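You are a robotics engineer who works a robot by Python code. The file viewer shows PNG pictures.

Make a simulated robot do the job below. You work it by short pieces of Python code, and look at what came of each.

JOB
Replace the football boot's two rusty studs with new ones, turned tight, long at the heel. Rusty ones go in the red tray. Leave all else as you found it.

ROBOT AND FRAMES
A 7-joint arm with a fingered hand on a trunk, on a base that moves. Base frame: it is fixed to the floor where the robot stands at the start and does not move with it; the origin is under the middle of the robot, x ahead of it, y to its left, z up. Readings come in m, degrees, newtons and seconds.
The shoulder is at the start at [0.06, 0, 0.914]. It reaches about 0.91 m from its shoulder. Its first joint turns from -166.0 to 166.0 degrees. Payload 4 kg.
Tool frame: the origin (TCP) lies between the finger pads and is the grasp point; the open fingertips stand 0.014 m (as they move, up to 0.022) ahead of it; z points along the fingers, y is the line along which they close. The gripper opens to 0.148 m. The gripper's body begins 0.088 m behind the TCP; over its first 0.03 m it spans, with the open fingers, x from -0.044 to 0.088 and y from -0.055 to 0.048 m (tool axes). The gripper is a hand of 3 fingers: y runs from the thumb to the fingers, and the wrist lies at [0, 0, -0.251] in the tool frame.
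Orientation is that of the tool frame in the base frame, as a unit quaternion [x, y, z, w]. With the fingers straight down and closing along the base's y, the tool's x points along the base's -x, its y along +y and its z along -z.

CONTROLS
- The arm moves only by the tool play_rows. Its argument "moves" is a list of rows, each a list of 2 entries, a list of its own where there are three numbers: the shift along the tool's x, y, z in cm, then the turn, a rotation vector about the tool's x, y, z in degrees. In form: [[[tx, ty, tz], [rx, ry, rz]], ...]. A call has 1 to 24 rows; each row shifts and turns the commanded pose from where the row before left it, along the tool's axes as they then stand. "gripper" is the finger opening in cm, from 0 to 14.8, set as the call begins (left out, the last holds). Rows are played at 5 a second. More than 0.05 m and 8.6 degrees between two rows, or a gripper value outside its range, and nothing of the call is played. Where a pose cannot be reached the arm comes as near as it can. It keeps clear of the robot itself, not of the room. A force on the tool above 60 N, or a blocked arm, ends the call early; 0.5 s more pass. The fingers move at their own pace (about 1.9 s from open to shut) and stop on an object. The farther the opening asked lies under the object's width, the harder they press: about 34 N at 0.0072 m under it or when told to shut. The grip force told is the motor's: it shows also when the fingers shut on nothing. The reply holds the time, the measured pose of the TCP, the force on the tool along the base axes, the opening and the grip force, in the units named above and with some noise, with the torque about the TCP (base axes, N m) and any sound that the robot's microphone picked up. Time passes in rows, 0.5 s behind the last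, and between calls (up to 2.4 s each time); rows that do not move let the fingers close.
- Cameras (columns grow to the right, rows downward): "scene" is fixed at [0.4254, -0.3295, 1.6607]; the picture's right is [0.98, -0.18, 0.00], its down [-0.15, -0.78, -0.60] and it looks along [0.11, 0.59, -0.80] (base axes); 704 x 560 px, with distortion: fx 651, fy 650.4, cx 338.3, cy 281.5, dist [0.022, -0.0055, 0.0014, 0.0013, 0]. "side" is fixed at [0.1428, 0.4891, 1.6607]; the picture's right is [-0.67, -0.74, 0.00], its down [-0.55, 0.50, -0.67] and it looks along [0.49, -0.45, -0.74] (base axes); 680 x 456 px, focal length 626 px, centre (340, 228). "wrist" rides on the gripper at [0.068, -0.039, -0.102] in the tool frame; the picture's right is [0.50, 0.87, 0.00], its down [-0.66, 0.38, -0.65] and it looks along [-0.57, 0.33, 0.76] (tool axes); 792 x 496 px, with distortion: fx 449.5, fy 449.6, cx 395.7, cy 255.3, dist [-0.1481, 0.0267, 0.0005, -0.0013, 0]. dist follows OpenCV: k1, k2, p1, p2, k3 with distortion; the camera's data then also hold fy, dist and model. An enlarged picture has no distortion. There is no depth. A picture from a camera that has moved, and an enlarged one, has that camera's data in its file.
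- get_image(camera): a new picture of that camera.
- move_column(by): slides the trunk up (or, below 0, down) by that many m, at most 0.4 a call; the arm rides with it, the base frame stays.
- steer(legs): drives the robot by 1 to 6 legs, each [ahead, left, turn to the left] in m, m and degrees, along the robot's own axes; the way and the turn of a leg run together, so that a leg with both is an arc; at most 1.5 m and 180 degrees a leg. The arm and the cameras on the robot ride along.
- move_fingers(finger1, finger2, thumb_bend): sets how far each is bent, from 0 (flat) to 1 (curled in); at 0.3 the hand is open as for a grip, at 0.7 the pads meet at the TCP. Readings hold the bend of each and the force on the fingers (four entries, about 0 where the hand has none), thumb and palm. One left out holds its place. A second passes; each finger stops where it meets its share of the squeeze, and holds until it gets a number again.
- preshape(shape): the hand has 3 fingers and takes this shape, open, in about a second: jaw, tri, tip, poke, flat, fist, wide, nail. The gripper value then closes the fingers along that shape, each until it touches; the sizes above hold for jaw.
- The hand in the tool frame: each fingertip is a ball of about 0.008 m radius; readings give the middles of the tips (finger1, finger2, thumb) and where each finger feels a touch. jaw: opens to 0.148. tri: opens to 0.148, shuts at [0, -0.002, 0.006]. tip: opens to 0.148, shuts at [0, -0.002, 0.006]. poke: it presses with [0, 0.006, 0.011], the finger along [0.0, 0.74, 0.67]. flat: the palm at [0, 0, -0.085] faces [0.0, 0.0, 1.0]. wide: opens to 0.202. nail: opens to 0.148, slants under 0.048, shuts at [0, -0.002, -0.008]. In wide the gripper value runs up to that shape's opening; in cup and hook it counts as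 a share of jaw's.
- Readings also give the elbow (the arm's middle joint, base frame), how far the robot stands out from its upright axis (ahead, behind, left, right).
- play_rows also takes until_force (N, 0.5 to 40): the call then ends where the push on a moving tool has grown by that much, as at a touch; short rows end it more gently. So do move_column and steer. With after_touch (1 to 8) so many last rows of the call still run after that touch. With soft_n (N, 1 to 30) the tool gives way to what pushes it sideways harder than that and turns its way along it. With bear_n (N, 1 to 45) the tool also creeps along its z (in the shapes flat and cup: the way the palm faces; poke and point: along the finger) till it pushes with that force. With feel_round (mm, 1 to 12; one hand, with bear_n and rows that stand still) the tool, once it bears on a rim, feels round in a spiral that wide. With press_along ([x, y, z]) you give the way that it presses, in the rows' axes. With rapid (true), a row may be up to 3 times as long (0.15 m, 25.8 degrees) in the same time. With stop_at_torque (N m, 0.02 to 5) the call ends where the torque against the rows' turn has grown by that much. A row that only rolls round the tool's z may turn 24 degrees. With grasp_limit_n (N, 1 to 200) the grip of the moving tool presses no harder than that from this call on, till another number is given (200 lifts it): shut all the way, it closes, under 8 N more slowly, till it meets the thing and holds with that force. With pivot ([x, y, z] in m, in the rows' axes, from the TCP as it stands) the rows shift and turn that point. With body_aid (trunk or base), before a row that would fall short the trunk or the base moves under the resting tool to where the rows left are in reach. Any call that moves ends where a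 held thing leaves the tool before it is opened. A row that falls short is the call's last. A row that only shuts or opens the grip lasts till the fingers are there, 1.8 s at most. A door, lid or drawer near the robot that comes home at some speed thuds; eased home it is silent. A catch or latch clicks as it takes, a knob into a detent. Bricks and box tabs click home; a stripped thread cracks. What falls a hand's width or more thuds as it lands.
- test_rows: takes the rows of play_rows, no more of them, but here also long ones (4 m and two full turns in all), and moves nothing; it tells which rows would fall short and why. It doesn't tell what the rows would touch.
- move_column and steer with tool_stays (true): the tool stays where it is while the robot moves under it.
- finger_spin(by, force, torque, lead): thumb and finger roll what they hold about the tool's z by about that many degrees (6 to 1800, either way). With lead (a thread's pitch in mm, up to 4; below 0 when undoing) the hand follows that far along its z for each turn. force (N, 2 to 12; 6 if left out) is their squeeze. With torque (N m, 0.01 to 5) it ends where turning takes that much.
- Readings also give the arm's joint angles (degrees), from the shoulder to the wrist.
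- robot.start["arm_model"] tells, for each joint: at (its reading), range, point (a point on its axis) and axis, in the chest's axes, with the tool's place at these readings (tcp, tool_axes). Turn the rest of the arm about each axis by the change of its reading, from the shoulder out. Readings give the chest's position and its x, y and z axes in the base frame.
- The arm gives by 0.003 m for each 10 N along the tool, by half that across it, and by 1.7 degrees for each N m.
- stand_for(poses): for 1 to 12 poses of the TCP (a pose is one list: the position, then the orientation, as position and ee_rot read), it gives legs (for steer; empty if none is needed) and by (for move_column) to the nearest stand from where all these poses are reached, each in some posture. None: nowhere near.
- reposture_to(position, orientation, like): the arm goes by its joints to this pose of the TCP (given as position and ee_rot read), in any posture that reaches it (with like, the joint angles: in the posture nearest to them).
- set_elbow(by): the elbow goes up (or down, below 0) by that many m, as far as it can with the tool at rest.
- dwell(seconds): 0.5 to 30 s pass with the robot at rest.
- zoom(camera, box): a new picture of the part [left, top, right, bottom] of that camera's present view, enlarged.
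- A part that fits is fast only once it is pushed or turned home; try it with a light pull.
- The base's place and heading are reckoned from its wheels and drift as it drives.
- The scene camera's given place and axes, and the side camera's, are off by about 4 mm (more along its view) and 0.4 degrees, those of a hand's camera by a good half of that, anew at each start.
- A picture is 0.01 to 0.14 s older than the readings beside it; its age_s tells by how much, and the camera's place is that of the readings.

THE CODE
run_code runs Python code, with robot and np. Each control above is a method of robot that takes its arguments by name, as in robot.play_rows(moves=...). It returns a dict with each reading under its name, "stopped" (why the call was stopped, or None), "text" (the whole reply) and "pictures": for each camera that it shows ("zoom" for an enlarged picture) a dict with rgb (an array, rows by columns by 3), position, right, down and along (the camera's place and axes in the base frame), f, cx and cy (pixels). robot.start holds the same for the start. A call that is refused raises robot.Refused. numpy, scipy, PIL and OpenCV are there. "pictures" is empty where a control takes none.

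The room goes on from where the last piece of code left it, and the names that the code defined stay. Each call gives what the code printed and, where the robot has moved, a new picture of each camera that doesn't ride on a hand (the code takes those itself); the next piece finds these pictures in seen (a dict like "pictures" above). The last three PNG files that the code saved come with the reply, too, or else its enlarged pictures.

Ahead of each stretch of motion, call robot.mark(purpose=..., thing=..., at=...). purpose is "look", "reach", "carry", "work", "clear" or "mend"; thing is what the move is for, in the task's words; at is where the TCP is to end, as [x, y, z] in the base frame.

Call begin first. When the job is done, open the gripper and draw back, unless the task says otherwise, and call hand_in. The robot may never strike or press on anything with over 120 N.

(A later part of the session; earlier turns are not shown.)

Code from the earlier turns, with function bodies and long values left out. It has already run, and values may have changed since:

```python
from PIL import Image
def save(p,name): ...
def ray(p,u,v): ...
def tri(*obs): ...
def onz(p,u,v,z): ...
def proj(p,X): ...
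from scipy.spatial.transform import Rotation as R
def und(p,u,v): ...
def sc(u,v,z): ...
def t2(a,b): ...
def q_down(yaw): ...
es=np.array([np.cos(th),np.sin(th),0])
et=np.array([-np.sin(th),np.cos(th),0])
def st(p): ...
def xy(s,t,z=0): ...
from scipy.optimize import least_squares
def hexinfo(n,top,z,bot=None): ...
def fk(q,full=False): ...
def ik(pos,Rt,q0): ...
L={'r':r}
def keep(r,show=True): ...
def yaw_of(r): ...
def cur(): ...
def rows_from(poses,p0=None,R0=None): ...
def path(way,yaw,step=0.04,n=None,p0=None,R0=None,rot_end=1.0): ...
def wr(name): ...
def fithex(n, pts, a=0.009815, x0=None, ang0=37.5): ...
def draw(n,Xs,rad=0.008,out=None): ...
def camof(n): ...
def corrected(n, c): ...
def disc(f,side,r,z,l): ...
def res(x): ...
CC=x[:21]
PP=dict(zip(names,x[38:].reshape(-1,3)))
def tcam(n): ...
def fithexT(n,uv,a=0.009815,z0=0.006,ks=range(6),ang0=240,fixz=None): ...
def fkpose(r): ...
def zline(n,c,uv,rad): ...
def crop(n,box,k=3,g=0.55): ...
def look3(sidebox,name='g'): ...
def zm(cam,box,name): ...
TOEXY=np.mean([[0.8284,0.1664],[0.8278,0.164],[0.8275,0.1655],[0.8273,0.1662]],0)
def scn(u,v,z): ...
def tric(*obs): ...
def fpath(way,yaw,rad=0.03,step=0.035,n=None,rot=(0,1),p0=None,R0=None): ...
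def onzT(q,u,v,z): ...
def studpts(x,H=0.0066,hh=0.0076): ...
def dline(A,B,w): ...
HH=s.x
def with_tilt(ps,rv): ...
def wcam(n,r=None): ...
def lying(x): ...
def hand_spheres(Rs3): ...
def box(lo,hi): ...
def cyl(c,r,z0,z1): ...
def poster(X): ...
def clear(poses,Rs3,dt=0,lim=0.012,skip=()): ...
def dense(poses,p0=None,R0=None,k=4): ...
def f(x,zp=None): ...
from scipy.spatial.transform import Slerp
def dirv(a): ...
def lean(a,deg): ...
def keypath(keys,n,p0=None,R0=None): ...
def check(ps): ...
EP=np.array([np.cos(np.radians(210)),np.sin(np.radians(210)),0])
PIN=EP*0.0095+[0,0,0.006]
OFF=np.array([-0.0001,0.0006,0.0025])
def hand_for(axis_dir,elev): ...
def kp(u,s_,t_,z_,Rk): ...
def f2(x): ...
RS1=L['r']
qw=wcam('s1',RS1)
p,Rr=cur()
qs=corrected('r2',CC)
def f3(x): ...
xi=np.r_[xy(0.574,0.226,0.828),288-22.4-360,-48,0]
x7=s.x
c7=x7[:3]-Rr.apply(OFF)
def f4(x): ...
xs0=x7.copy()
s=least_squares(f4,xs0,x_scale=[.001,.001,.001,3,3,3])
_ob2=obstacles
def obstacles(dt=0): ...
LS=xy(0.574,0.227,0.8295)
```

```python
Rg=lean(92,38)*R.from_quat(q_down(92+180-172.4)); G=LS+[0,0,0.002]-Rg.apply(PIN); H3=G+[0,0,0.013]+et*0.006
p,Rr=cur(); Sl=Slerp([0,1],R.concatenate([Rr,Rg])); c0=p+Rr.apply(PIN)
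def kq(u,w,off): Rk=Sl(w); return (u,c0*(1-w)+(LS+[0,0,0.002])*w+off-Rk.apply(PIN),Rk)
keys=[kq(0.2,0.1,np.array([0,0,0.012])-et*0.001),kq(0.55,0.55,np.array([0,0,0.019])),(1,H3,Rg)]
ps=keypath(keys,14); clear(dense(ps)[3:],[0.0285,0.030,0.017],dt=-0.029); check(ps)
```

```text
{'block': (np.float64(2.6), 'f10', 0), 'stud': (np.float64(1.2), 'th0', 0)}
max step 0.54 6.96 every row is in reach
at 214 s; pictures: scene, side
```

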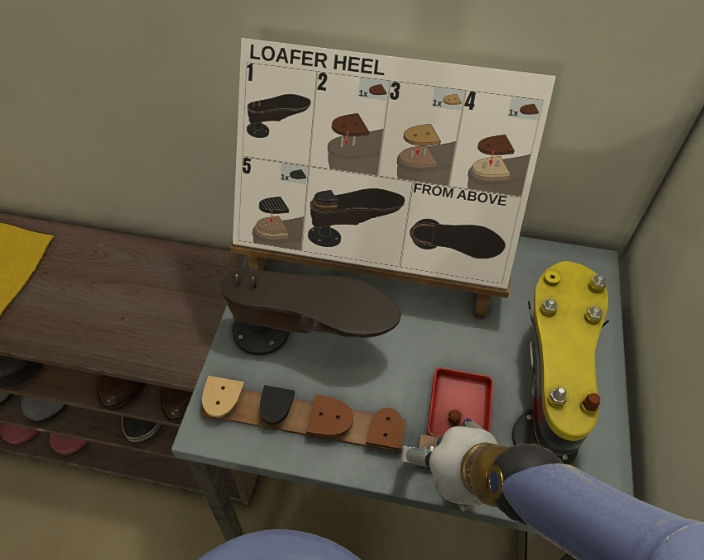

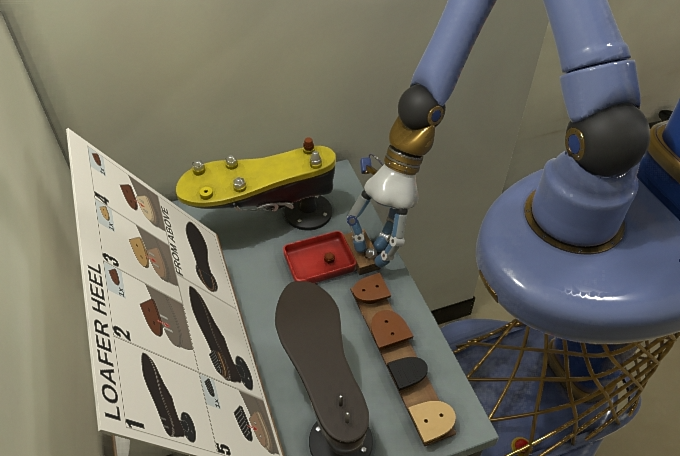

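```python
H3=G+[0,0,0.016]+et*0.007
keys=[kq(0.2,0.08,np.array([0,0,0.013])-et*0.001+es*0.001),kq(0.55,0.55,np.array([0,0,0.021])+es*0.001),(1,H3,Rg)]
ps=keypath(keys,15); t=robot.test_rows(moves=rows_from(ps))['text']
if t.startswith('every'):
    robot.mark(purpose='mend',thing='fallen short stud',at=list(H3))
    keep(robot.play_rows(moves=rows_from(ps))); print(L['r']['bend'],L['r']['joint angles'],st(L['r']['position']),st(H3))
    wr('w10'); zm('wrist',[290,140,450,270],'s1'); Image.fromarray(crop('s1',(0,0,2000,2000),1,0.6)).save('s1.png'); zm('side',[335,225,405,285],'r2'); RS1=L['r']
```

```text
t 217.5 pos [0.6197, -0.0086, 0.8584] yaw 103.7 F [-0.1, -0.1, 0.3] T [0.01, -0.02, -0.01] w 0.0249 g 0.2 stop None
    {"joints allow a turn about the tool's z of": [360.0, -90.0]}
[0.59, 0.58, 0.65] [40.9, 52.4, 41.5, 98.9, -33.1, 83.6, -104.8] [0.5762 0.2282 0.8584] [0.5741 0.2302 0.8581]
at 217 s; pictures: scene, side, w10.png, s1.png, r2.png
```

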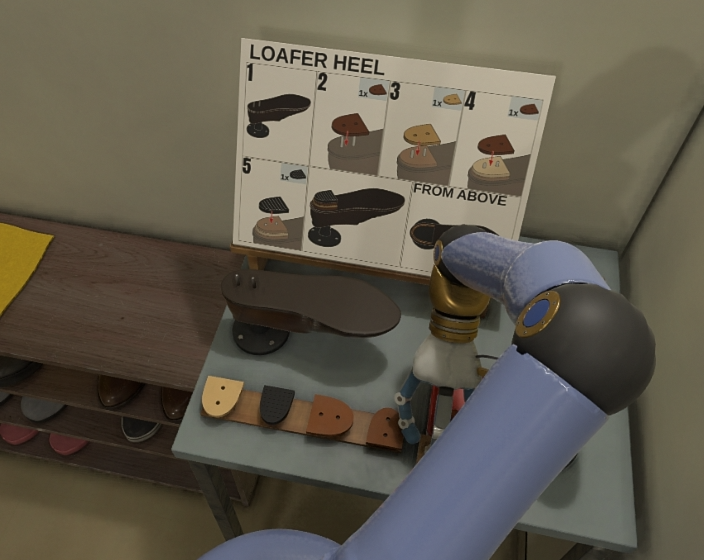

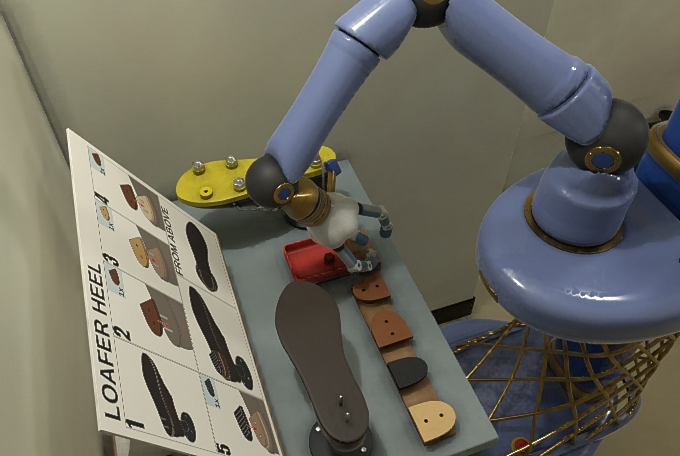

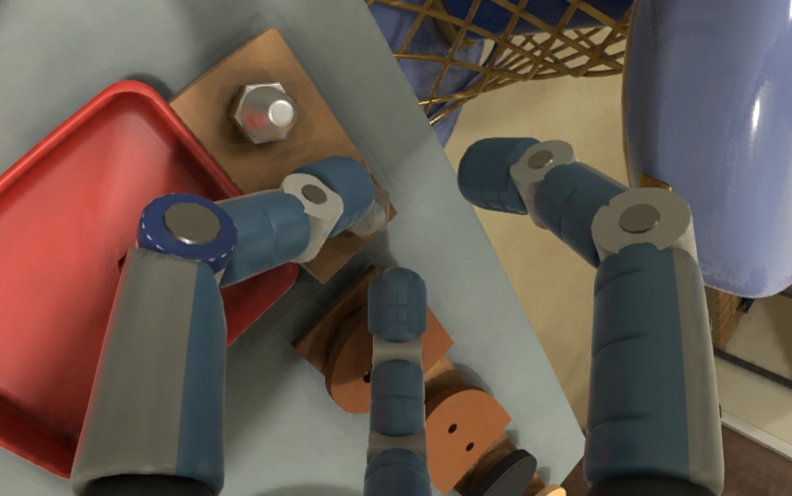

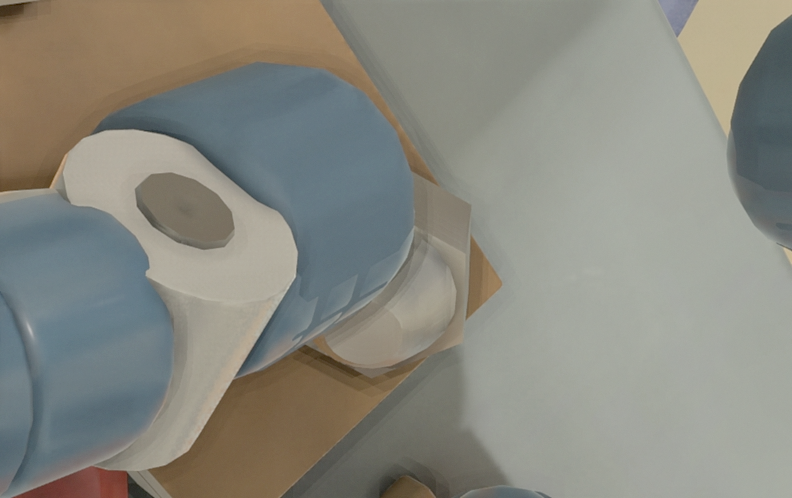

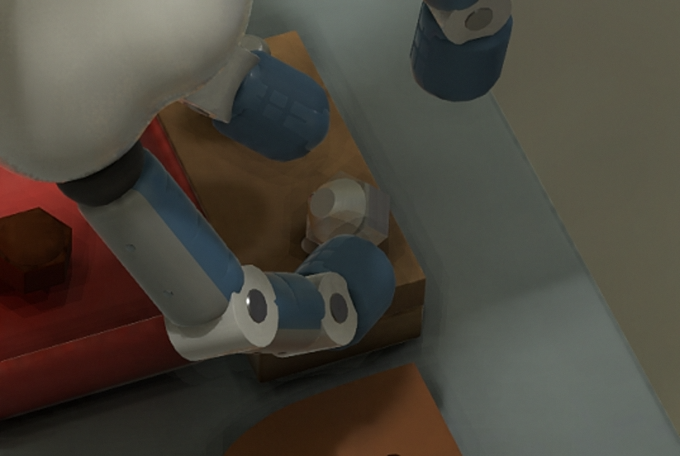

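```python
p,Rr=cur(); qw=wcam('s1',RS1); qf=wcam('w10',RS1)
xk=np.array([0.6165,-0.0089,0.8286,-112.8892,-48.1,0.23]); axk,ck=lying(xk)
def f5(T):
    o=[proj(qw,xy(0.5574,0.214,0.8197)+T)-[502,283],proj(qw,xk[:3]-axk*0.01+T)-[363,336]]
    for d,uv in [(-.004,(469,248)),(-.004,(464,344)),(-.004,(375,378)),(.004,(471,205))]: o.append(min([proj(qw,ck(k,d)+T)-uv for k in range(6)],key=np.linalg.norm))
    o+=[(proj(qf,xy(0.6194,0.2337,0.841)+T)-und(qf,281,112))*2,(proj(qf,xy(0.6369,0.214,0.8197)+T)-und(qf,272,28))*2]
    return np.concatenate(o)
s=least_squares(f5,[0,0,0],x_scale=0.001); print(s.x,np.round(s.fun,1))
c=xk[:3]+s.x-Rr.apply(OFF); d=c-(p+Rr.apply(PIN)); print(st(c),st(d))
```

```text
[-0.0004 -0.0038 -0.0008] [ 0.7  1.3 -0.3 -2.4 -3.6  6.4 -0.1 -1.9 -1.5 -0.5  1.7 -0.3  0.2 -1.1
  5.1 -3. ]
[0.5749 0.2248 0.8297] [-0.0012 -0.0072 -0.0182]
at 217 s; pictures: none, as the robot has not moved
```

```python
h=d*[1,1,0]-et*0.0003
way=[p+h*0.35+[0,0,-0.003],p+h*0.75+[0,0,-0.008],p+h+[0,0,-0.0125],p+h+[0,0,-0.0152],p+h+[0,0,-0.0178]]
robot.mark(purpose='mend',thing='fallen short stud',at=list(way[-1]))
keep(robot.play_rows(moves=rows_from([(w,Rr) for w in way]),gripper=3.0,until_force=2)); print(L['r']['bend'],L['r']['fingertips'],L['r']['finger forces'])
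zm('wrist',[300,160,460,290],'s1'); Image.fromarray(crop('s1',(0,0,2000,2000),1,0.6)).save('s1.png'); zm('side',[345,235,395,280],'r2'); RS1=L['r']
```

```text
t 219.1 pos [0.6167, -0.0141, 0.8446] yaw 103.7 F [0.6, 0.1, 1.5] T [0.01, 0.0, 0.01] w 0.0292 g 0.0 stop stopped in row 5: the force on the tool changed by as much as was asked; the commanded pose now lies on the row's line, as far along as the tool got
    {'touch': [None, None, [-0.0056, -0.0238, 0.0151]], "joints allow a turn about the tool's z of": [360.0, -90.0], 'stopped in row 5': "the force on the tool changed by as much as was asked; the commanded pose now lies on the row's line, as far along as the tool got"}
[0.62, 0.62, 0.62] [[0.0207, 0.0104, 0.0062], [-0.02, 0.0112, 0.0063], [0.0, -0.022, 0.0054]] [0.0, 0.0, 0.1, 0.1, 2.0, 0.0]
at 219 s; pictures: scene, side, s1.png, r2.png
```

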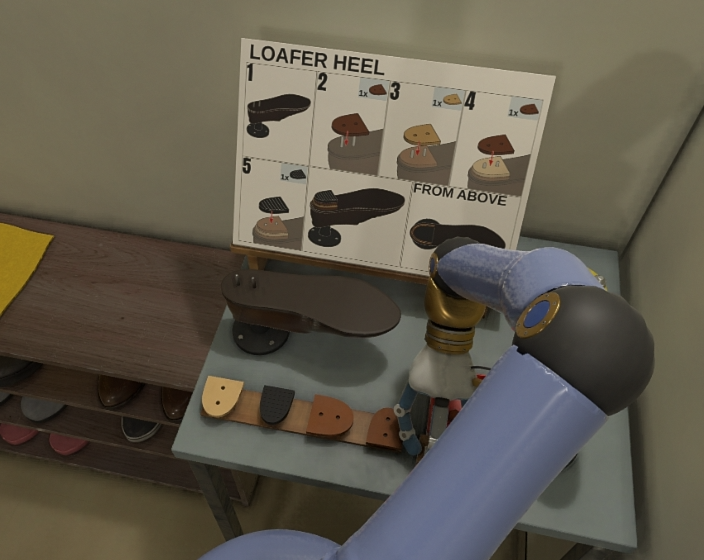

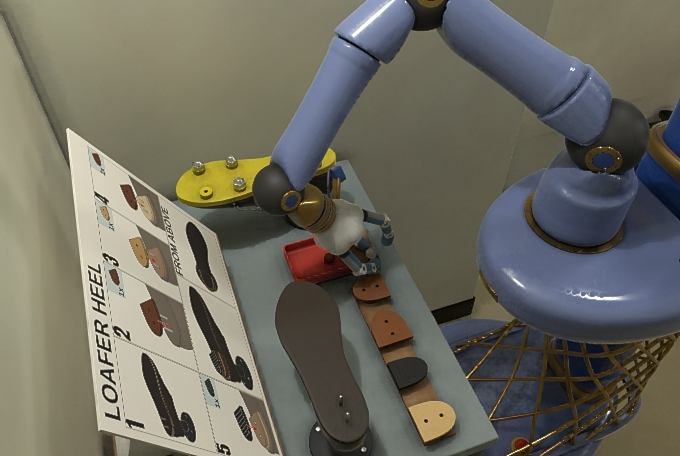

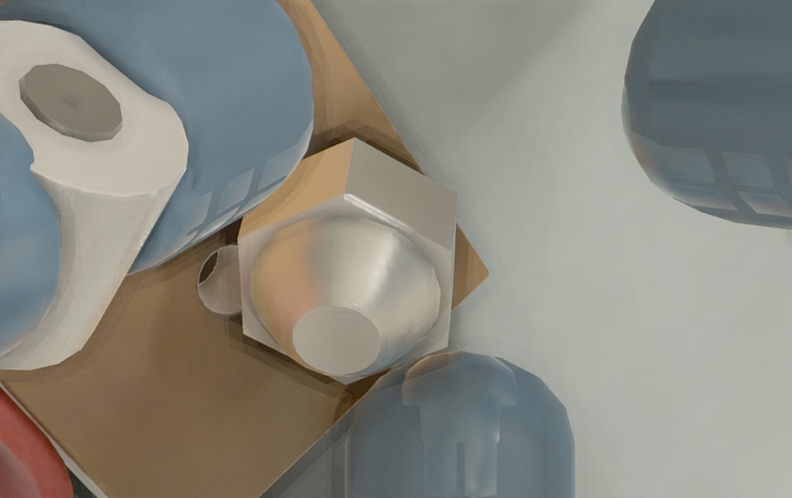

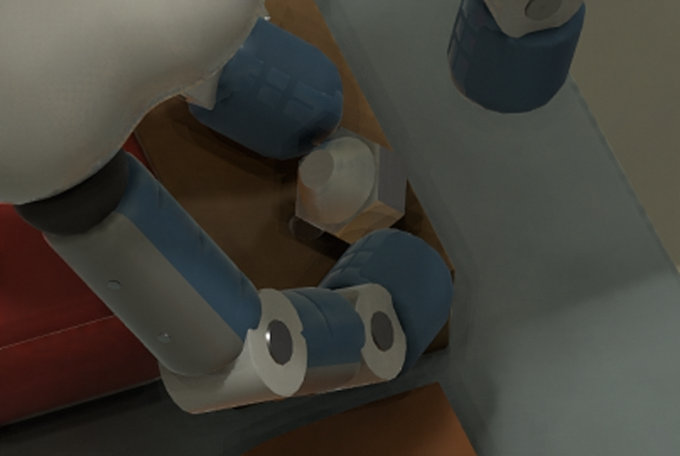

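```python
def fitstud(n,tops,bots,tip,x0,H=HH,prior=None):
    q=tcam(n)
    def f(x):
        top,bot,tp,_=studpts(x,*H); o=[]
        for ring,uvs in ((top,tops),(bot,bots)):
            Q=[proj(q,t) for t in ring]
            for uv in uvs: o.append(min([a-uv for a in Q],key=np.linalg.norm))
        if tip is not None: o.append(proj(q,tp)-tip)
        if prior is not None: o.append([(x[2]-prior[0])/prior[1]])
        return np.concatenate(o)
    s=min([least_squares(f,np.r_[x0,0,0,k],x_scale=[.001,.001,.001,.1,.1,3]) for k in (-30,-15,0,15)],key=lambda s:s.cost)
    x=s.x; A=studpts(x,*H)[3].apply([0,0,1]); return x[:3]-OFF,A,x[5],np.round(s.fun,1)
T_,A_,sp,e=fitstud('s1',[(347,194),(454,249),(449,347),(346,383),(244,335),(238,232)],[(355,137),(457,195)],(336,341),[-0.008,-0.005,0.008])
print(T_,A_,sp,e); C_=T_+A_*0.004; d=PIN-C_; ax_=d@A_; print('pinch: axial (+ to thread)',ax_,'radial',d-ax_*A_,'towards pair side',(d-ax_*A_)@EP)
```

```text
[-0.0091 -0.0068  0.004 ] [0.0128 0.055  0.9984] -27.42674189619085 [-1.3 -1.7 -1.3  2.  -1.2 -0.  -0.6  2.  -0.6 -2.   0.8  4.6  1.3 -1.
  1.3 -1.7  1.7 -2.2]
pinch: axial (+ to thread) -0.0018297354280137044 radial [ 0.0009  0.0019 -0.0001] towards pair side -0.0017130794181432606
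at 219 s; pictures: none, as the robot has not moved
```

```python
keep(robot.move_fingers(finger2=0.675,thumb_bend=0.64)); print(L['r']['bend'],L['r']['fingertips'],L['r']['finger forces'])
zm('wrist',[300,160,460,290],'s1'); Image.fromarray(crop('s1',(0,0,2000,2000),1,0.6)).save('s1.png'); zm('side',[345,235,395,280],'r2'); RS1=L['r']
```

```text
t 220.4 pos [0.6165, -0.0142, 0.8448] yaw 103.7 F [0.4, -0.4, -0.3] T [0.0, -0.01, -0.01] w 0.0223 g 0.2 stop None
    {'mean force': [-0.06, 0.0, 0.52], 'touch': [None, [-0.0135, 0.0035, 0.0069], [-0.0039, -0.0142, 0.0051]]}
[0.62, 0.64, 0.63] [[0.0207, 0.0104, 0.0062], [-0.0169, 0.01, 0.0065], [0.0007, -0.0199, 0.0062]] [0.0, 0.3, 0.1, 0.0, 0.2, 0.0]
at 220 s; pictures: scene, side, s1.png, r2.png
```

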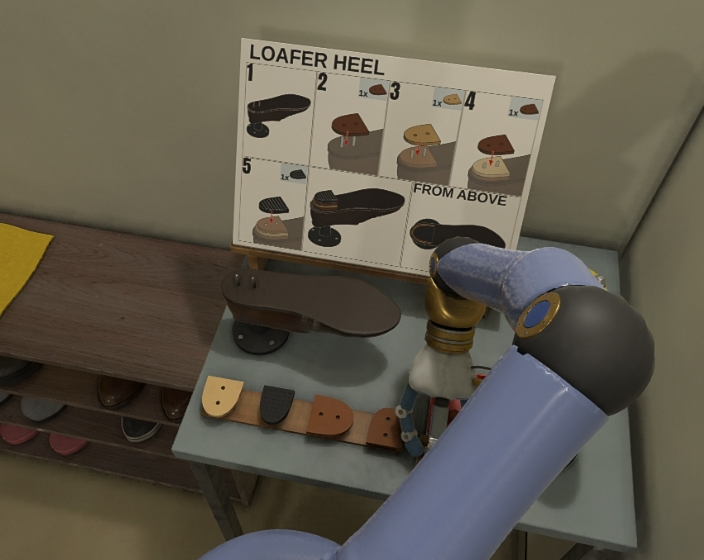

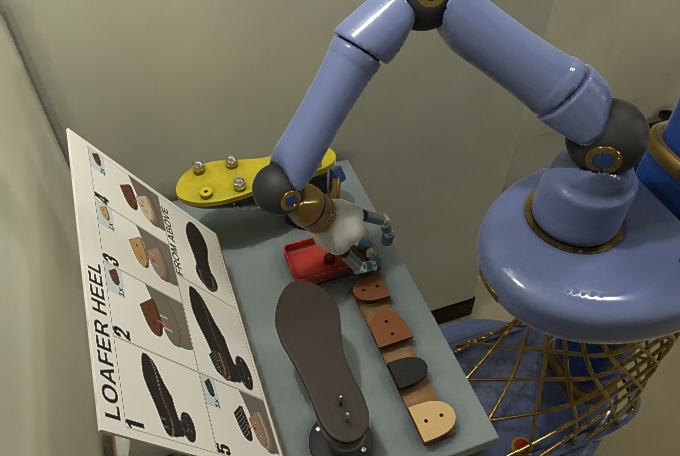

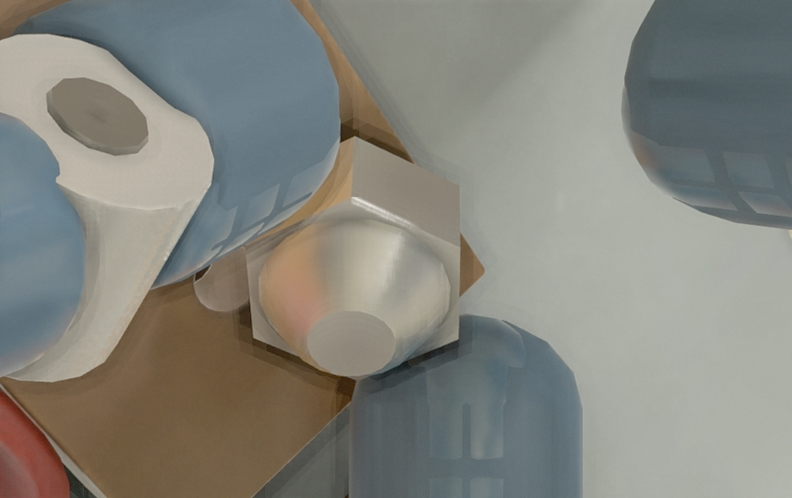

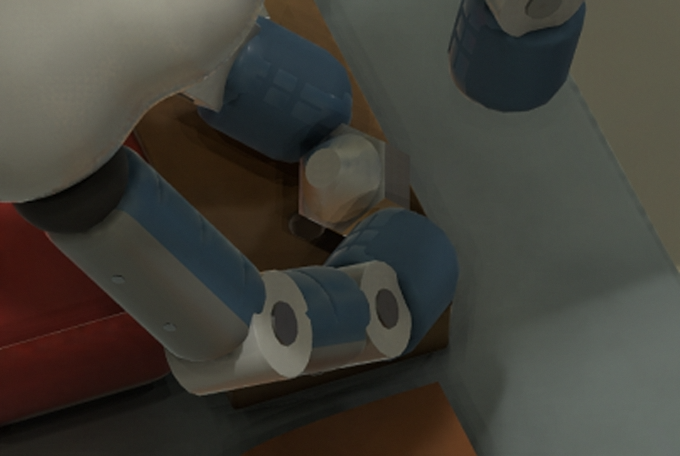

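```python
keep(robot.move_fingers(finger2=0.675,thumb_bend=0.66)); print(L['r']['bend'],L['r']['fingertips'],L['r']['finger forces'])
zm('wrist',[300,160,460,290],'s1'); Image.fromarray(crop('s1',(0,0,2000,2000),1,0.6)).save('s1.png'); zm('side',[345,235,395,280],'r2'); RS1=L['r']
```

```text
t 221.4 pos [0.6166, -0.0142, 0.8449] yaw 103.7 F [0.2, 0.5, 0.3] T [0.0, 0.01, 0.03] w 0.0177 g 3.5 stop None
    {'mean force': [0.01, 0.01, 0.1], 'touch': [None, [-0.0152, 0.0057, 0.0083], [-0.0022, -0.0092, 0.0073]]}
[0.62, 0.62, 0.67] [[0.0207, 0.0104, 0.0062], [-0.0181, 0.0106, 0.0079], [0.0003, -0.0149, 0.0064]] [0.0, 3.1, 0.1, 0.0, 2.8, 0.1]
at 221 s; pictures: scene, side, s1.png, r2.png
```

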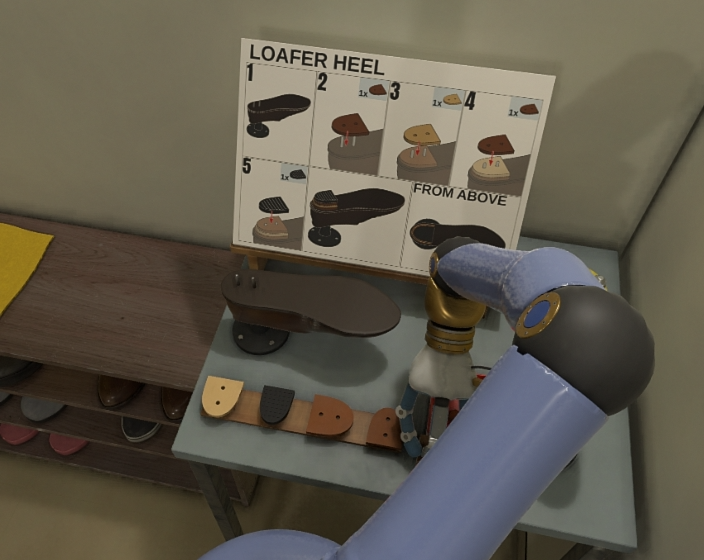

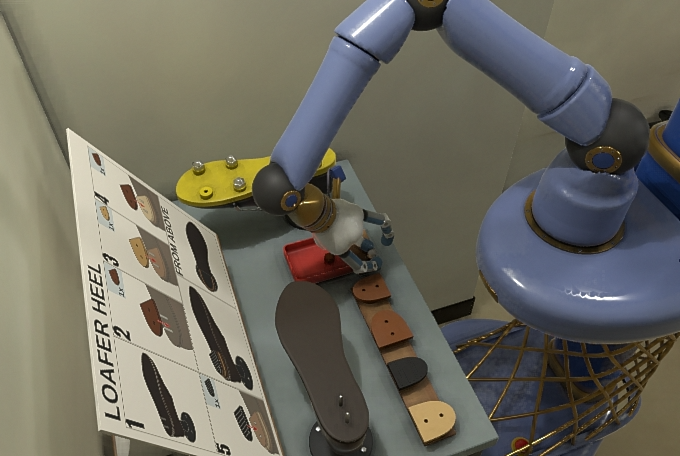

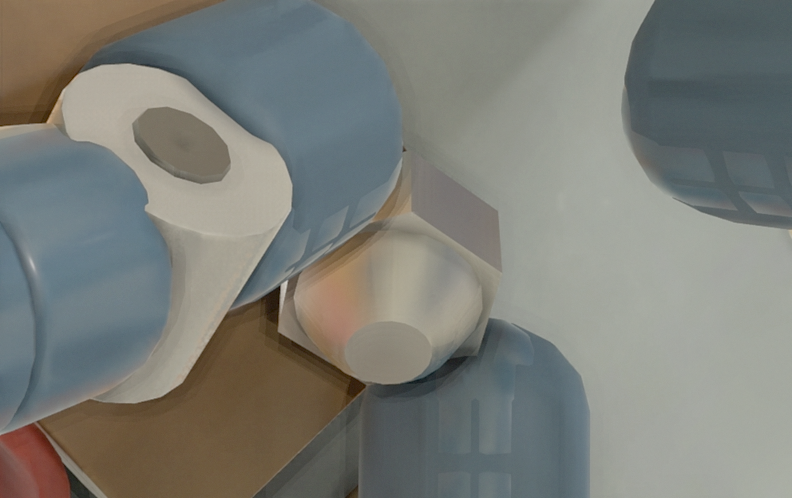

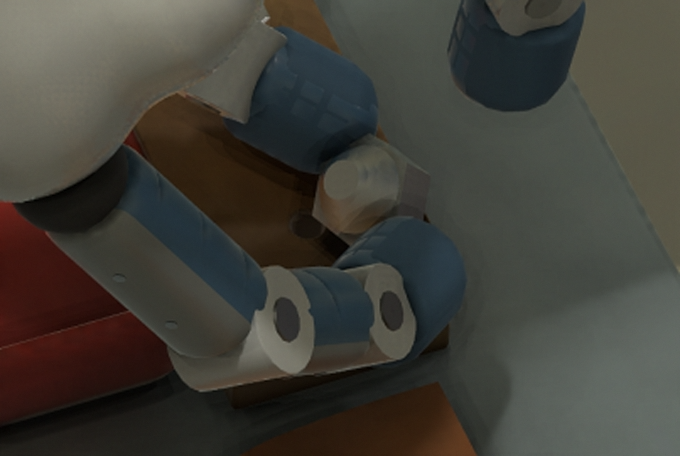

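```python
T_,A_,sp,e=fitstud('s1',[(411,211),(501,271),(476,355),(279,332)],[(412,147),(498,210)],(389,352),[-0.008,-0.002,0.008])
print(T_,A_,sp,e); tips=np.array(L['r']['fingertips'])
for t_ in tips[1:]: d=t_-T_; print('axial below hex top',d@A_,'radial',np.linalg.norm(d-(d@A_)*A_))
u=(tips[1]-tips[2]); u/=np.linalg.norm(u); print('line offset',(T_-tips[2])@np.cross(u,A_))
```

```text
[-0.0096 -0.0026  0.006 ] [ 0.0432 -0.0571  0.9974] -18.092666734606997 [ 0.2  0.1  1.1  0.8  0.6  1.5  0.1 -1.5 -1.6  1.3 -0.3 -1.4 -0.  -0.9]
axial below hex top 0.0007929190381594814 radial 0.015805907685184566
axial below hex top 0.001547846790430972 radial 0.015709890825867802
line offset -0.0008297381386361059
at 221 s; pictures: none, as the robot has not moved
```

```python
STUD=None
def upright(yaw,A):
    v=np.cross(A,[0,0,1]); return R.from_quat(q_down(yaw))*R.from_rotvec(v/np.linalg.norm(v)*np.arcsin(np.linalg.norm(v)))
E_=T_+A_*0.013
BOSS=np.r_[TOEXY,0.9402]
RS3=[0.023,0.021,0.015]
sw=[(BOSS-[0,0,0.001]-upright(y,A_).apply(E_),upright(y,A_)) for y in range(130,-171,-10)]
clear(sw[:20],RS3,lim=0.03); clear(sw[20:],RS3,lim=0.03)
p,Rr=cur(); print(st(p+Rr.apply(E_)))
Ru=upright(112,A_); Sl=Slerp([0,1],R.concatenate([Rr,Ru]))
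def ke(u,w,pos): Rk=Sl(w); return (u,pos-Rk.apply(E_),Rk)
keys=[ke(0.1,0.1,xy(0.573,0.222,0.836)),ke(0.3,0.55,xy(0.585,0.262,0.885)),ke(0.55,0.95,xy(0.607,0.335,0.958)),ke(0.72,1,xy(0.65,0.40,0.98)),ke(0.88,1,xy(0.695,0.459,0.972)),ke(1,1,BOSS+[0,0,0.010])]
ps=keypath(keys,24); clear(dense(ps)[2:],RS3,dt=-0.029,lim=0.02); check(ps)
```

```text
{'bootF': (np.float64(8.8), 'th0', 0), 'toeR': (np.float64(15.7), 'f20', 19), 'midL': (np.float64(-4.5), 'f10', 4), 'midR': (np.float64(12.7), 'f10', 0), 'bootR': (np.float64(28.3), 'f10', 4), 'poster': (np.float64(6.1), 'f11', 18)}
{'poster': (np.float64(-5.0), 'cam', 5), 'bootF': (np.float64(8.8), 'th0', 0), 'toeR': (np.float64(0.5), 'f10', 10), 'midL': (np.float64(10.4), 'f20', 9)}
[0.5741 0.2176 0.8241]
{'block': (np.float64(7.3), 'f20', 0), 'long': (np.float64(14.6), 'th0', 0), 'strip': (np.float64(19.2), 'f20', 0), 'longC': (np.float64(13.3), 'th0', 0), 'longT': (np.float64(11.4), 'th0', 0), 'midL': (np.float64(8.9), 'f10', 93), 'bootF': (np.float64(19.8), 'th0', 93)}
max step 2.34 3.78 every row is in reach
at 221 s; pictures: scene, side
```

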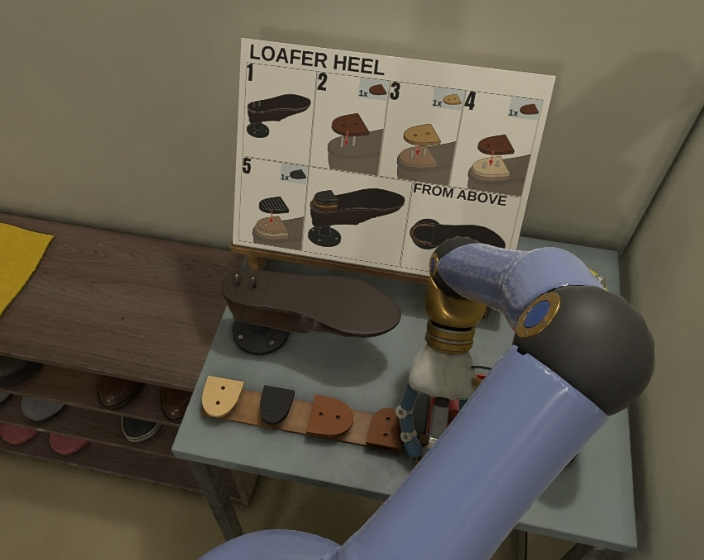

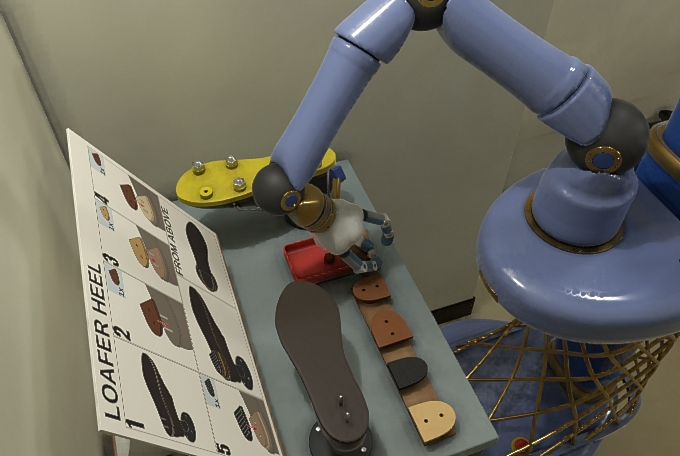

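```python
_ob3=obstacles
def obstacles(dt=0):
    o=_ob3(dt)
    for k,h in [('toeR',0.9555),('midL',0.9555),('midR',0.9555),('heelL',0.962)]:
        c=st(PP[k]); o[k]=cyl(c,0.0105,0.93,0.949); o[k+'c']=cyl(c,0.0062,0.949,0.9525); o[k+'t']=cyl(c,0.0045,0.9525,h)
    return o
for y in [110,100,90,80,70,60,-40,-50,-60,-70,-80,-90]: print(y,end=' '); clear([(BOSS-[0,0,0.001]-upright(y,A_).apply(E_),upright(y,A_))],RS3,lim=0.0085)
Ru=upright(72,A_); Sl=Slerp([0,1],R.concatenate([Rr,Ru]))
keys=[ke(0.1,0.08,xy(0.573,0.222,0.836)),ke(0.3,0.45,xy(0.585,0.262,0.885)),ke(0.55,0.85,xy(0.607,0.335,0.958)),ke(0.72,1,xy(0.65,0.40,0.98)),ke(0.88,1,xy(0.695,0.459,0.972)),ke(1,1,BOSS+[0,0,0.010])]
ps=keypath(keys,24); clear(dense(ps)[2:],RS3,dt=-0.029,lim=0.02)
t=robot.test_rows(moves=rows_from(ps))['text']; print(t[:100])
if t.startswith('every'):
    robot.mark(purpose='carry',thing='short new stud',at=list(ps[-1][0]))
    keep(robot.play_rows(moves=rows_from(ps))); print(L['r']['bend'],L['r']['fingertips'],L['r']['finger forces'],ps[-1][0])
    zm('wrist',[300,140,460,270],'s1'); Image.fromarray(crop('s1',(0,0,2000,2000),1,0.6)).save('s1.png'); zm('side',[185,165,227,200],'r2'); RS1=L['r']
```

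```text
110 {'midL': (np.float64(5.8), 'f10', 0), 'midLc': (np.float64(7.6), 'f10', 0), 'midLt': (np.float64(7.9), 'f10', 0)}
100 {'midL': (np.float64(2.1), 'f10', 0), 'midLc': (np.float64(2.8), 'f10', 0), 'midLt': (np.float64(2.1), 'f10', 0)}
90 {'midL': (np.float64(0.8), 'f10', 0), 'midLc': (np.float64(0.9), 'f10', 0), 'midLt': (np.float64(-0.2), 'f10', 0)}
80 {'midL': (np.float64(1.9), 'f10', 0), 'midLc': (np.float64(2.6), 'f10', 0), 'midLt': (np.float64(1.9), 'f10', 0)}
70 {'midL': (np.float64(5.5), 'f10', 0), 'midLc': (np.float64(7.4), 'f10', 0), 'midLt': (np.float64(7.6), 'f10', 0)}
60 {}
-40 {'poster': (np.float64(6.5), 'f11', 0)}
-50 {'poster': (np.float64(6.1), 'f11', 0)}
-60 {}
-70 {}
-80 {}
-90 {}
{'block': (np.float64(7.2), 'f20', 0), 'long': (np.float64(14.5), 'th0', 0), 'strip': (np.float64(19.0), 'f20', 0), 'longC': (np.float64(13.2), 'th0', 0), 'longT': (np.float64(11.2), 'th0', 0), 'midLt': (np.float64(12.1), 'f10', 93), 'midL': (np.float64(11.6), 'f10', 93), 'midLc': (np.float64(12.6), 'f10', 93), 'bootF': (np.float64(19.8), 'th0', 93)}
every row is in reach
fingertips at the last pose, as now bent (base frame): [[0.805, 0.142, 0.961],
t 226.6 pos [0.8232, 0.1575, 0.9667] yaw 72.0 F [-0.4, 0.3, 0.1] T [0.02, 0.03, -0.02] w 0.0172 g 1.9 stop None
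    {'touch': [None, [-0.0165, 0.0051, 0.0079], [-0.0029, -0.0075, 0.0072]], "joints allow a turn about the tool's z of": [300.0, -80.0]}
[0.62, 0.62, 0.67] [[0.0207, 0.0104, 0.0062], [-0.0181, 0.0106, 0.0079], [0.0001, -0.0133, 0.0059]] [0.0, 2.2, 0.1, 0.1, 2.4, 0.0] [0.8225 0.1569 0.9689]
at 227 s; pictures: scene, side, s1.png, r2.png
```

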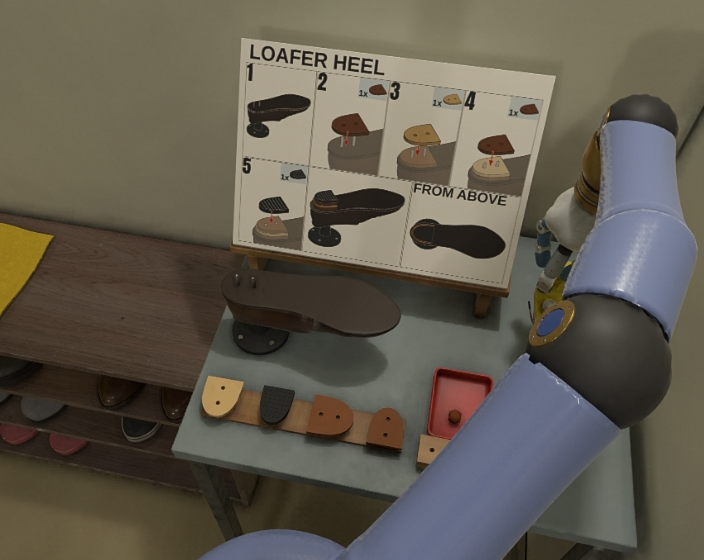

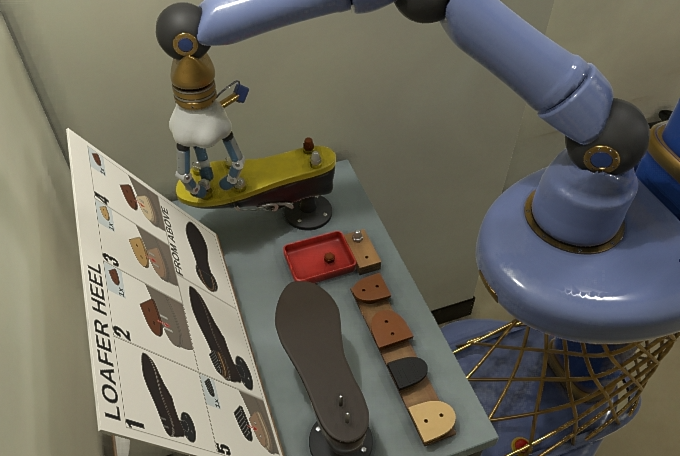

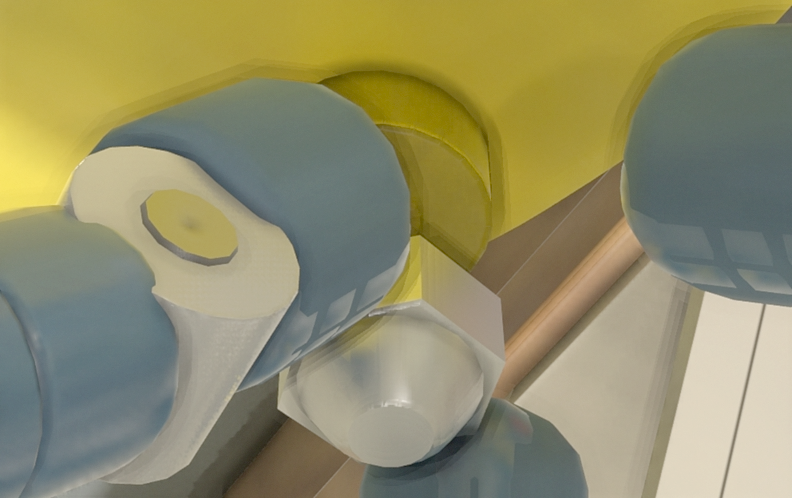

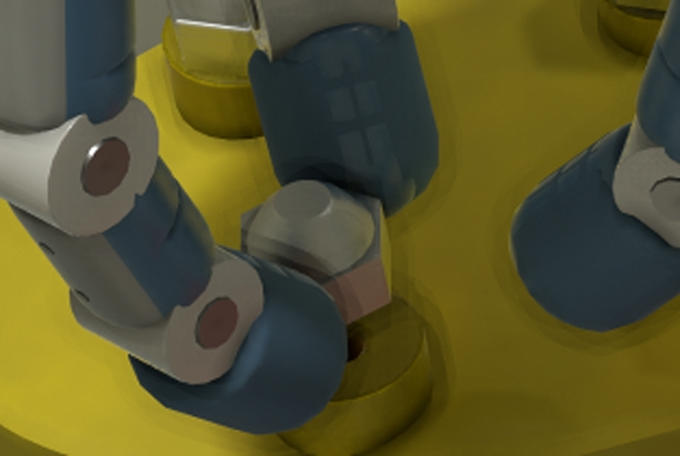

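```python
p,Rr=cur(); qw=tcam('s1'); q0=corrected('r2',CC)
qs=dict(q0); qs.update(position=Rr.inv().apply(q0['position']-p),**{k:Rr.inv().apply(q0[k]) for k in ('right','down','along')})
dn=Rr.inv().apply([0,0,-1])
def circ_res(q,c,nrm,rad,uvs):
    o=[]
    for uv in uvs:
        a,d=ray(q,*uv); X=a+d*((c-a)@nrm)/(d@nrm); o.append((np.linalg.norm(X-c)-rad)*12000)
    return o
# boss size from the first wrist zoom
qe=tcam('e1'); xe=np.array([-0.0044,-0.0027,0.0533])
s=least_squares(lambda v:np.r_[circ_res(qe,xe+[0,0,0.008],np.array([0,0,1.]),v[0],[(400,102),(320,124),(480,124),(254,230),(551,235)]),circ_res(qe,xe+[0,0,0.008+v[1]],np.array([0,0,1.]),v[0],[(400,54),(320,78),(485,78)])],[0.0105,0.008],x_scale=0.001); RB,HB=s.x; print(s.x,np.round(s.fun,1))
def near(q,ring,uvs,sh=0): Q=[proj(q,t)+sh for t in ring]; return [min([a-uv for a in Q],key=np.linalg.norm) for uv in uvs]
def fj(x):
    top,bot,tp,_=studpts(x[:6],*HH); B=x[6:9]; sh=x[9:11]
    o=near(qw,top,[(421,302),(504,360),(279,408)])+near(qw,bot,[(418,235),(500,296)])+[proj(qw,tp)-[391,433]]
    o+=[circ_res(qw,B,dn,RB,[(382,126),(420,133),(455,152),(480,180),(490,215),(485,255)]),circ_res(qw,B+dn*HB,dn,RB,[(325,82),(370,71),(420,79),(460,103),(485,138)])]
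    o+=[v*0.7 for v in near(qs,top,[(383,200),(381,256),(334,278),(242,215)],sh)+near(qs,bot,[(391,303),(347,324)],sh)]+[(proj(qs,tp)+sh-[302,199])*0.7,proj(qs,B)+sh-[339,340],sh/25]
    return np.concatenate(o)
s=least_squares(fj,np.r_[T_+OFF,0.057,0.043,-18,T_+OFF+A_*0.022,0,0],x_scale=[.001]*3+[.1,.1,3]+[.001]*3+[5,5]); xj=s.x; print(xj,np.round(s.fun,1))
A_=studpts(xj[:6],*HH)[3].apply([0,0,1]); T_=xj[:3]-OFF; E_=T_+A_*0.013; B_=xj[6:9]-OFF
print('T',T_,'A',A_,'lean in world',np.degrees(np.arccos(A_@dn)),'boss - end (s,t,z)',st(Rr.apply(B_-E_)),'boss',p+Rr.apply(B_))
```

```text
[0.0105 0.0081] [ 1.3  0.5  0.6 -2.  -0.4  0.  -0.4  0.3]
[ -0.0097  -0.0018   0.0077   0.0524   0.0697 -16.1969  -0.0082  -0.0048
   0.028    9.4651  -9.9138] [ -3.3  -4.2   1.8   0.3   1.2   1.9   0.3  -2.1   2.9  -0.8  -0.8   3.3
  -1.6  -1.3  -1.7  -1.4  -1.8   2.8   0.9   2.6   2.1   1.7   2.6   0.2
  -3.7   4.4  -4.8 -10.2   6.4   1.9   0.2   5.9  -4.6 -10.5   7.3   3.3
  -1.1   3.6   0.3   0.4  -0.4]
T [-0.0096 -0.0024  0.0052] A [ 0.0697 -0.0523  0.9962] lean in world 1.523985620300279 boss - end (s,t,z) [ 0.0019 -0.     -0.0075] boss [0.8297 0.1652 0.9413]
at 227 s; pictures: none, as the robot has not moved
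```

```python
h=xy(0.0017,0,0)
way=[p+h+[0,0,-0.003],p+h+[0,0,-0.0058],p+h+[0,0,-0.0075],p+h+[0,0,-0.009],p+h+[0,0,-0.0105]]
robot.mark(purpose='carry',thing='short new stud',at=list(way[-2]))
keep(robot.play_rows(moves=rows_from([(w,Rr) for w in way]),until_force=1.3)); print(L['r']['bend'],L['r']['fingertips'],L['r']['finger forces'],st(np.array(L['r']['position'])-p))
zm('wrist',[300,140,460,270],'s1'); Image.fromarray(crop('s1',(0,0,2000,2000),1,0.6)).save('s1.png'); zm('side',[185,165,227,200],'r2'); RS1=L['r']; Image.fromarray(crop('r2',(0,0,2000,2000),1,0.6)).save('r2.png')
```

```text
t 228.4 pos [0.8243, 0.1562, 0.9571] yaw 72.0 F [-0.8, -1.2, 0.0] T [0.0, 0.03, 0.0] w 0.017 g 2.4 stop stopped in row 5: the force on the tool changed by as much as was asked; the commanded pose now lies on the row's line, as far along as the tool got
    {'touch': [None, [-0.0153, 0.0054, 0.008], [-0.0022, -0.0083, 0.0062]], "joints allow a turn about the tool's z of": [300.0, -80.0], 'stopped in row 5': "the force on the tool changed by as much as was asked; the commanded pose now lies on the row's line, as far along as the tool got"}
[0.62, 0.62, 0.67] [[0.0207, 0.0104, 0.0062], [-0.0181, 0.0106, 0.0079], [0.0001, -0.0133, 0.0059]] [0.1, 2.1, 0.1, 0.1, 2.8, 0.0] [ 0.0015 -0.0008 -0.0096]
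at 228 s; pictures: scene, side, s1.png, r2.png
```

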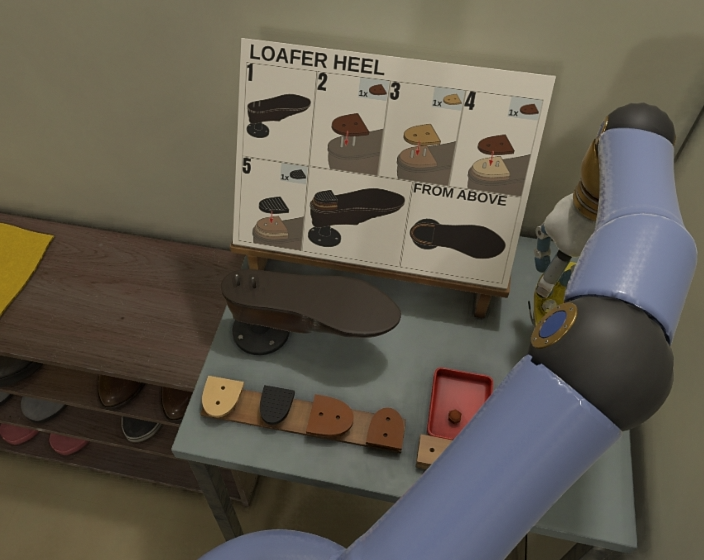

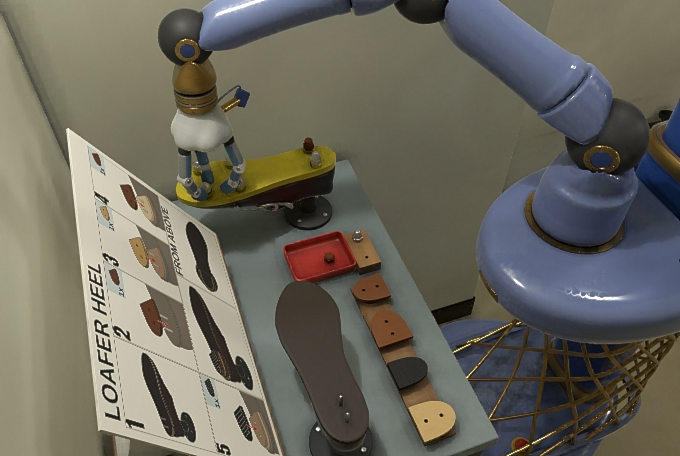

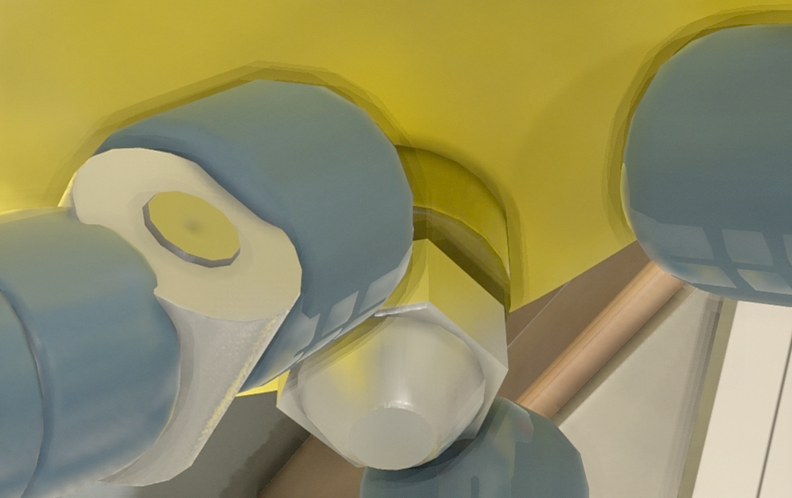

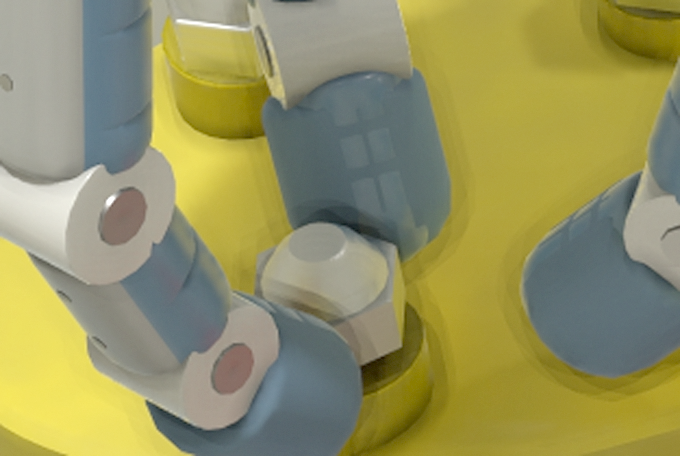

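```python
def jointfit(wt,wb,wtip,bt,bb,stp,sb,stip,hole,x0,wn='s1',sn='r2',H=HH):
    p,Rr=cur(); qw=tcam(wn); q0=corrected(sn,CC)
    qs=dict(q0); qs.update(position=Rr.inv().apply(q0['position']-p),**{k:Rr.inv().apply(q0[k]) for k in ('right','down','along')}); dn=Rr.inv().apply([0,0,-1])
    def fj(x):
        top,bot,tp,_=studpts(x[:6],*H); B=x[6:9]; sh=x[9:11]
        o=near(qw,top,wt)+near(qw,bot,wb)+[proj(qw,tp)-wtip,circ_res(qw,B,dn,RB,bt),circ_res(qw,B+dn*HB,dn,RB,bb)]
        o+=[v*0.7 for v in near(qs,top,stp,sh)+near(qs,bot,sb,sh)]+[(proj(qs,tp)+sh-stip)*0.7,proj(qs,B)+sh-hole,sh/25]
        return np.concatenate(o)
    s=least_squares(fj,x0,x_scale=[.001]*3+[.1,.1,3]+[.001]*3+[5,5]); x=s.x
    A=studpts(x[:6],*H)[3].apply([0,0,1]); T=x[:3]-OFF; B=x[6:9]-OFF
    print(np.round(s.fun,1)); print('T',T,'A',A,'lean (s,t)',st(Rr.apply(A))[:2],'boss - end (s,t,z)',st(Rr.apply(B-T-A*0.013)),'boss',p+Rr.apply(B))
    return x,T,A,B
x0=xj.copy(); x0[8]-=0.009
xj,T_,A_,B_=jointfit([(427,306),(507,368),(277,404)],[(427,239),(505,306)],(392,436),[(414,207),(450,217),(480,238),(503,270)],[(400,146),(440,153),(480,178),(503,207)],[(398,247),(393,303),(257,256)],[(402,347),(362,365)],(316,242),(339,340),x0)
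```

```text
[ -0.7  -2.3   0.9   1.5   1.6   0.9   0.8  -1.8   1.2  -3.1  -2.1   3.2
  -2.2  -1.5  -2.9  -2.5   1.4   3.3   2.5   4.4  -0.4  -4.2   2.1  -4.6
   2.4   0.9   5.2  -3.  -15.4   9.6   1.4   0.6   3.3   0.4   0.3  -0.6]
T [-0.0099 -0.0022  0.0054] A [ 0.093  -0.0511  0.9944] lean (s,t) [-0.0053 -0.0474] boss - end (s,t,z) [0.0002 0.0006 0.0018] boss [0.8293 0.1652 0.9409]
at 228 s; pictures: none, as the robot has not moved
```

```python
p,Rr=cur(); dn=Rr.inv().apply([0,0,-1]); piv=B_-dn*0.010
robot.mark(purpose='work',thing='short new stud',at=list(p+Rr.apply(piv)-(Rr*R.from_rotvec(dn*np.radians(156))).apply(piv)))
rows=[[[0,0,0],[0,0,0]]]+[[[0,0,0],list(map(float,dn*a))] for a in [4]+[8.0]*19]
print(robot.test_rows(moves=rows)['text'][:80])
keep(robot.play_rows(moves=rows,pivot=list(map(float,piv)),bear_n=1.5,press_along=list(map(float,dn)))); print(L['r']['bend'],L['r']['fingertips'],L['r']['finger forces'])
zm('wrist',[300,140,460,270],'s1'); Image.fromarray(crop('s1',(0,0,2000,2000),1,0.6)).save('s1.png'); zm('side',[185,165,227,200],'r2'); RS1=L['r']; Image.fromarray(crop('r2',(0,0,2000,2000),1,0.6)).save('r2.png')
```

```text
every row is in reach
fingertips at the last pose, as now bent (base frame): [[0
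t 233.1 pos [0.8293, 0.1746, 0.9548] yaw -84.2 F [0.0, 0.5, 0.3] T [-0.02, -0.03, 0.07] w 0.0184 g 1.5 stop None
    {'touch': [None, [-0.0149, 0.0052, 0.0073], [-0.0028, -0.0102, 0.0054]], "joints allow a turn about the tool's z of": [140.0, -230.0]}
[0.62, 0.64, 0.66] [[0.0207, 0.0104, 0.0062], [-0.0142, 0.0111, 0.007], [0.0003, -0.0155, 0.0057]] [0.0, 2.4, 0.0, 0.0, 2.1, 0.0]
at 233 s; pictures: scene, side, s1.png, r2.png
```

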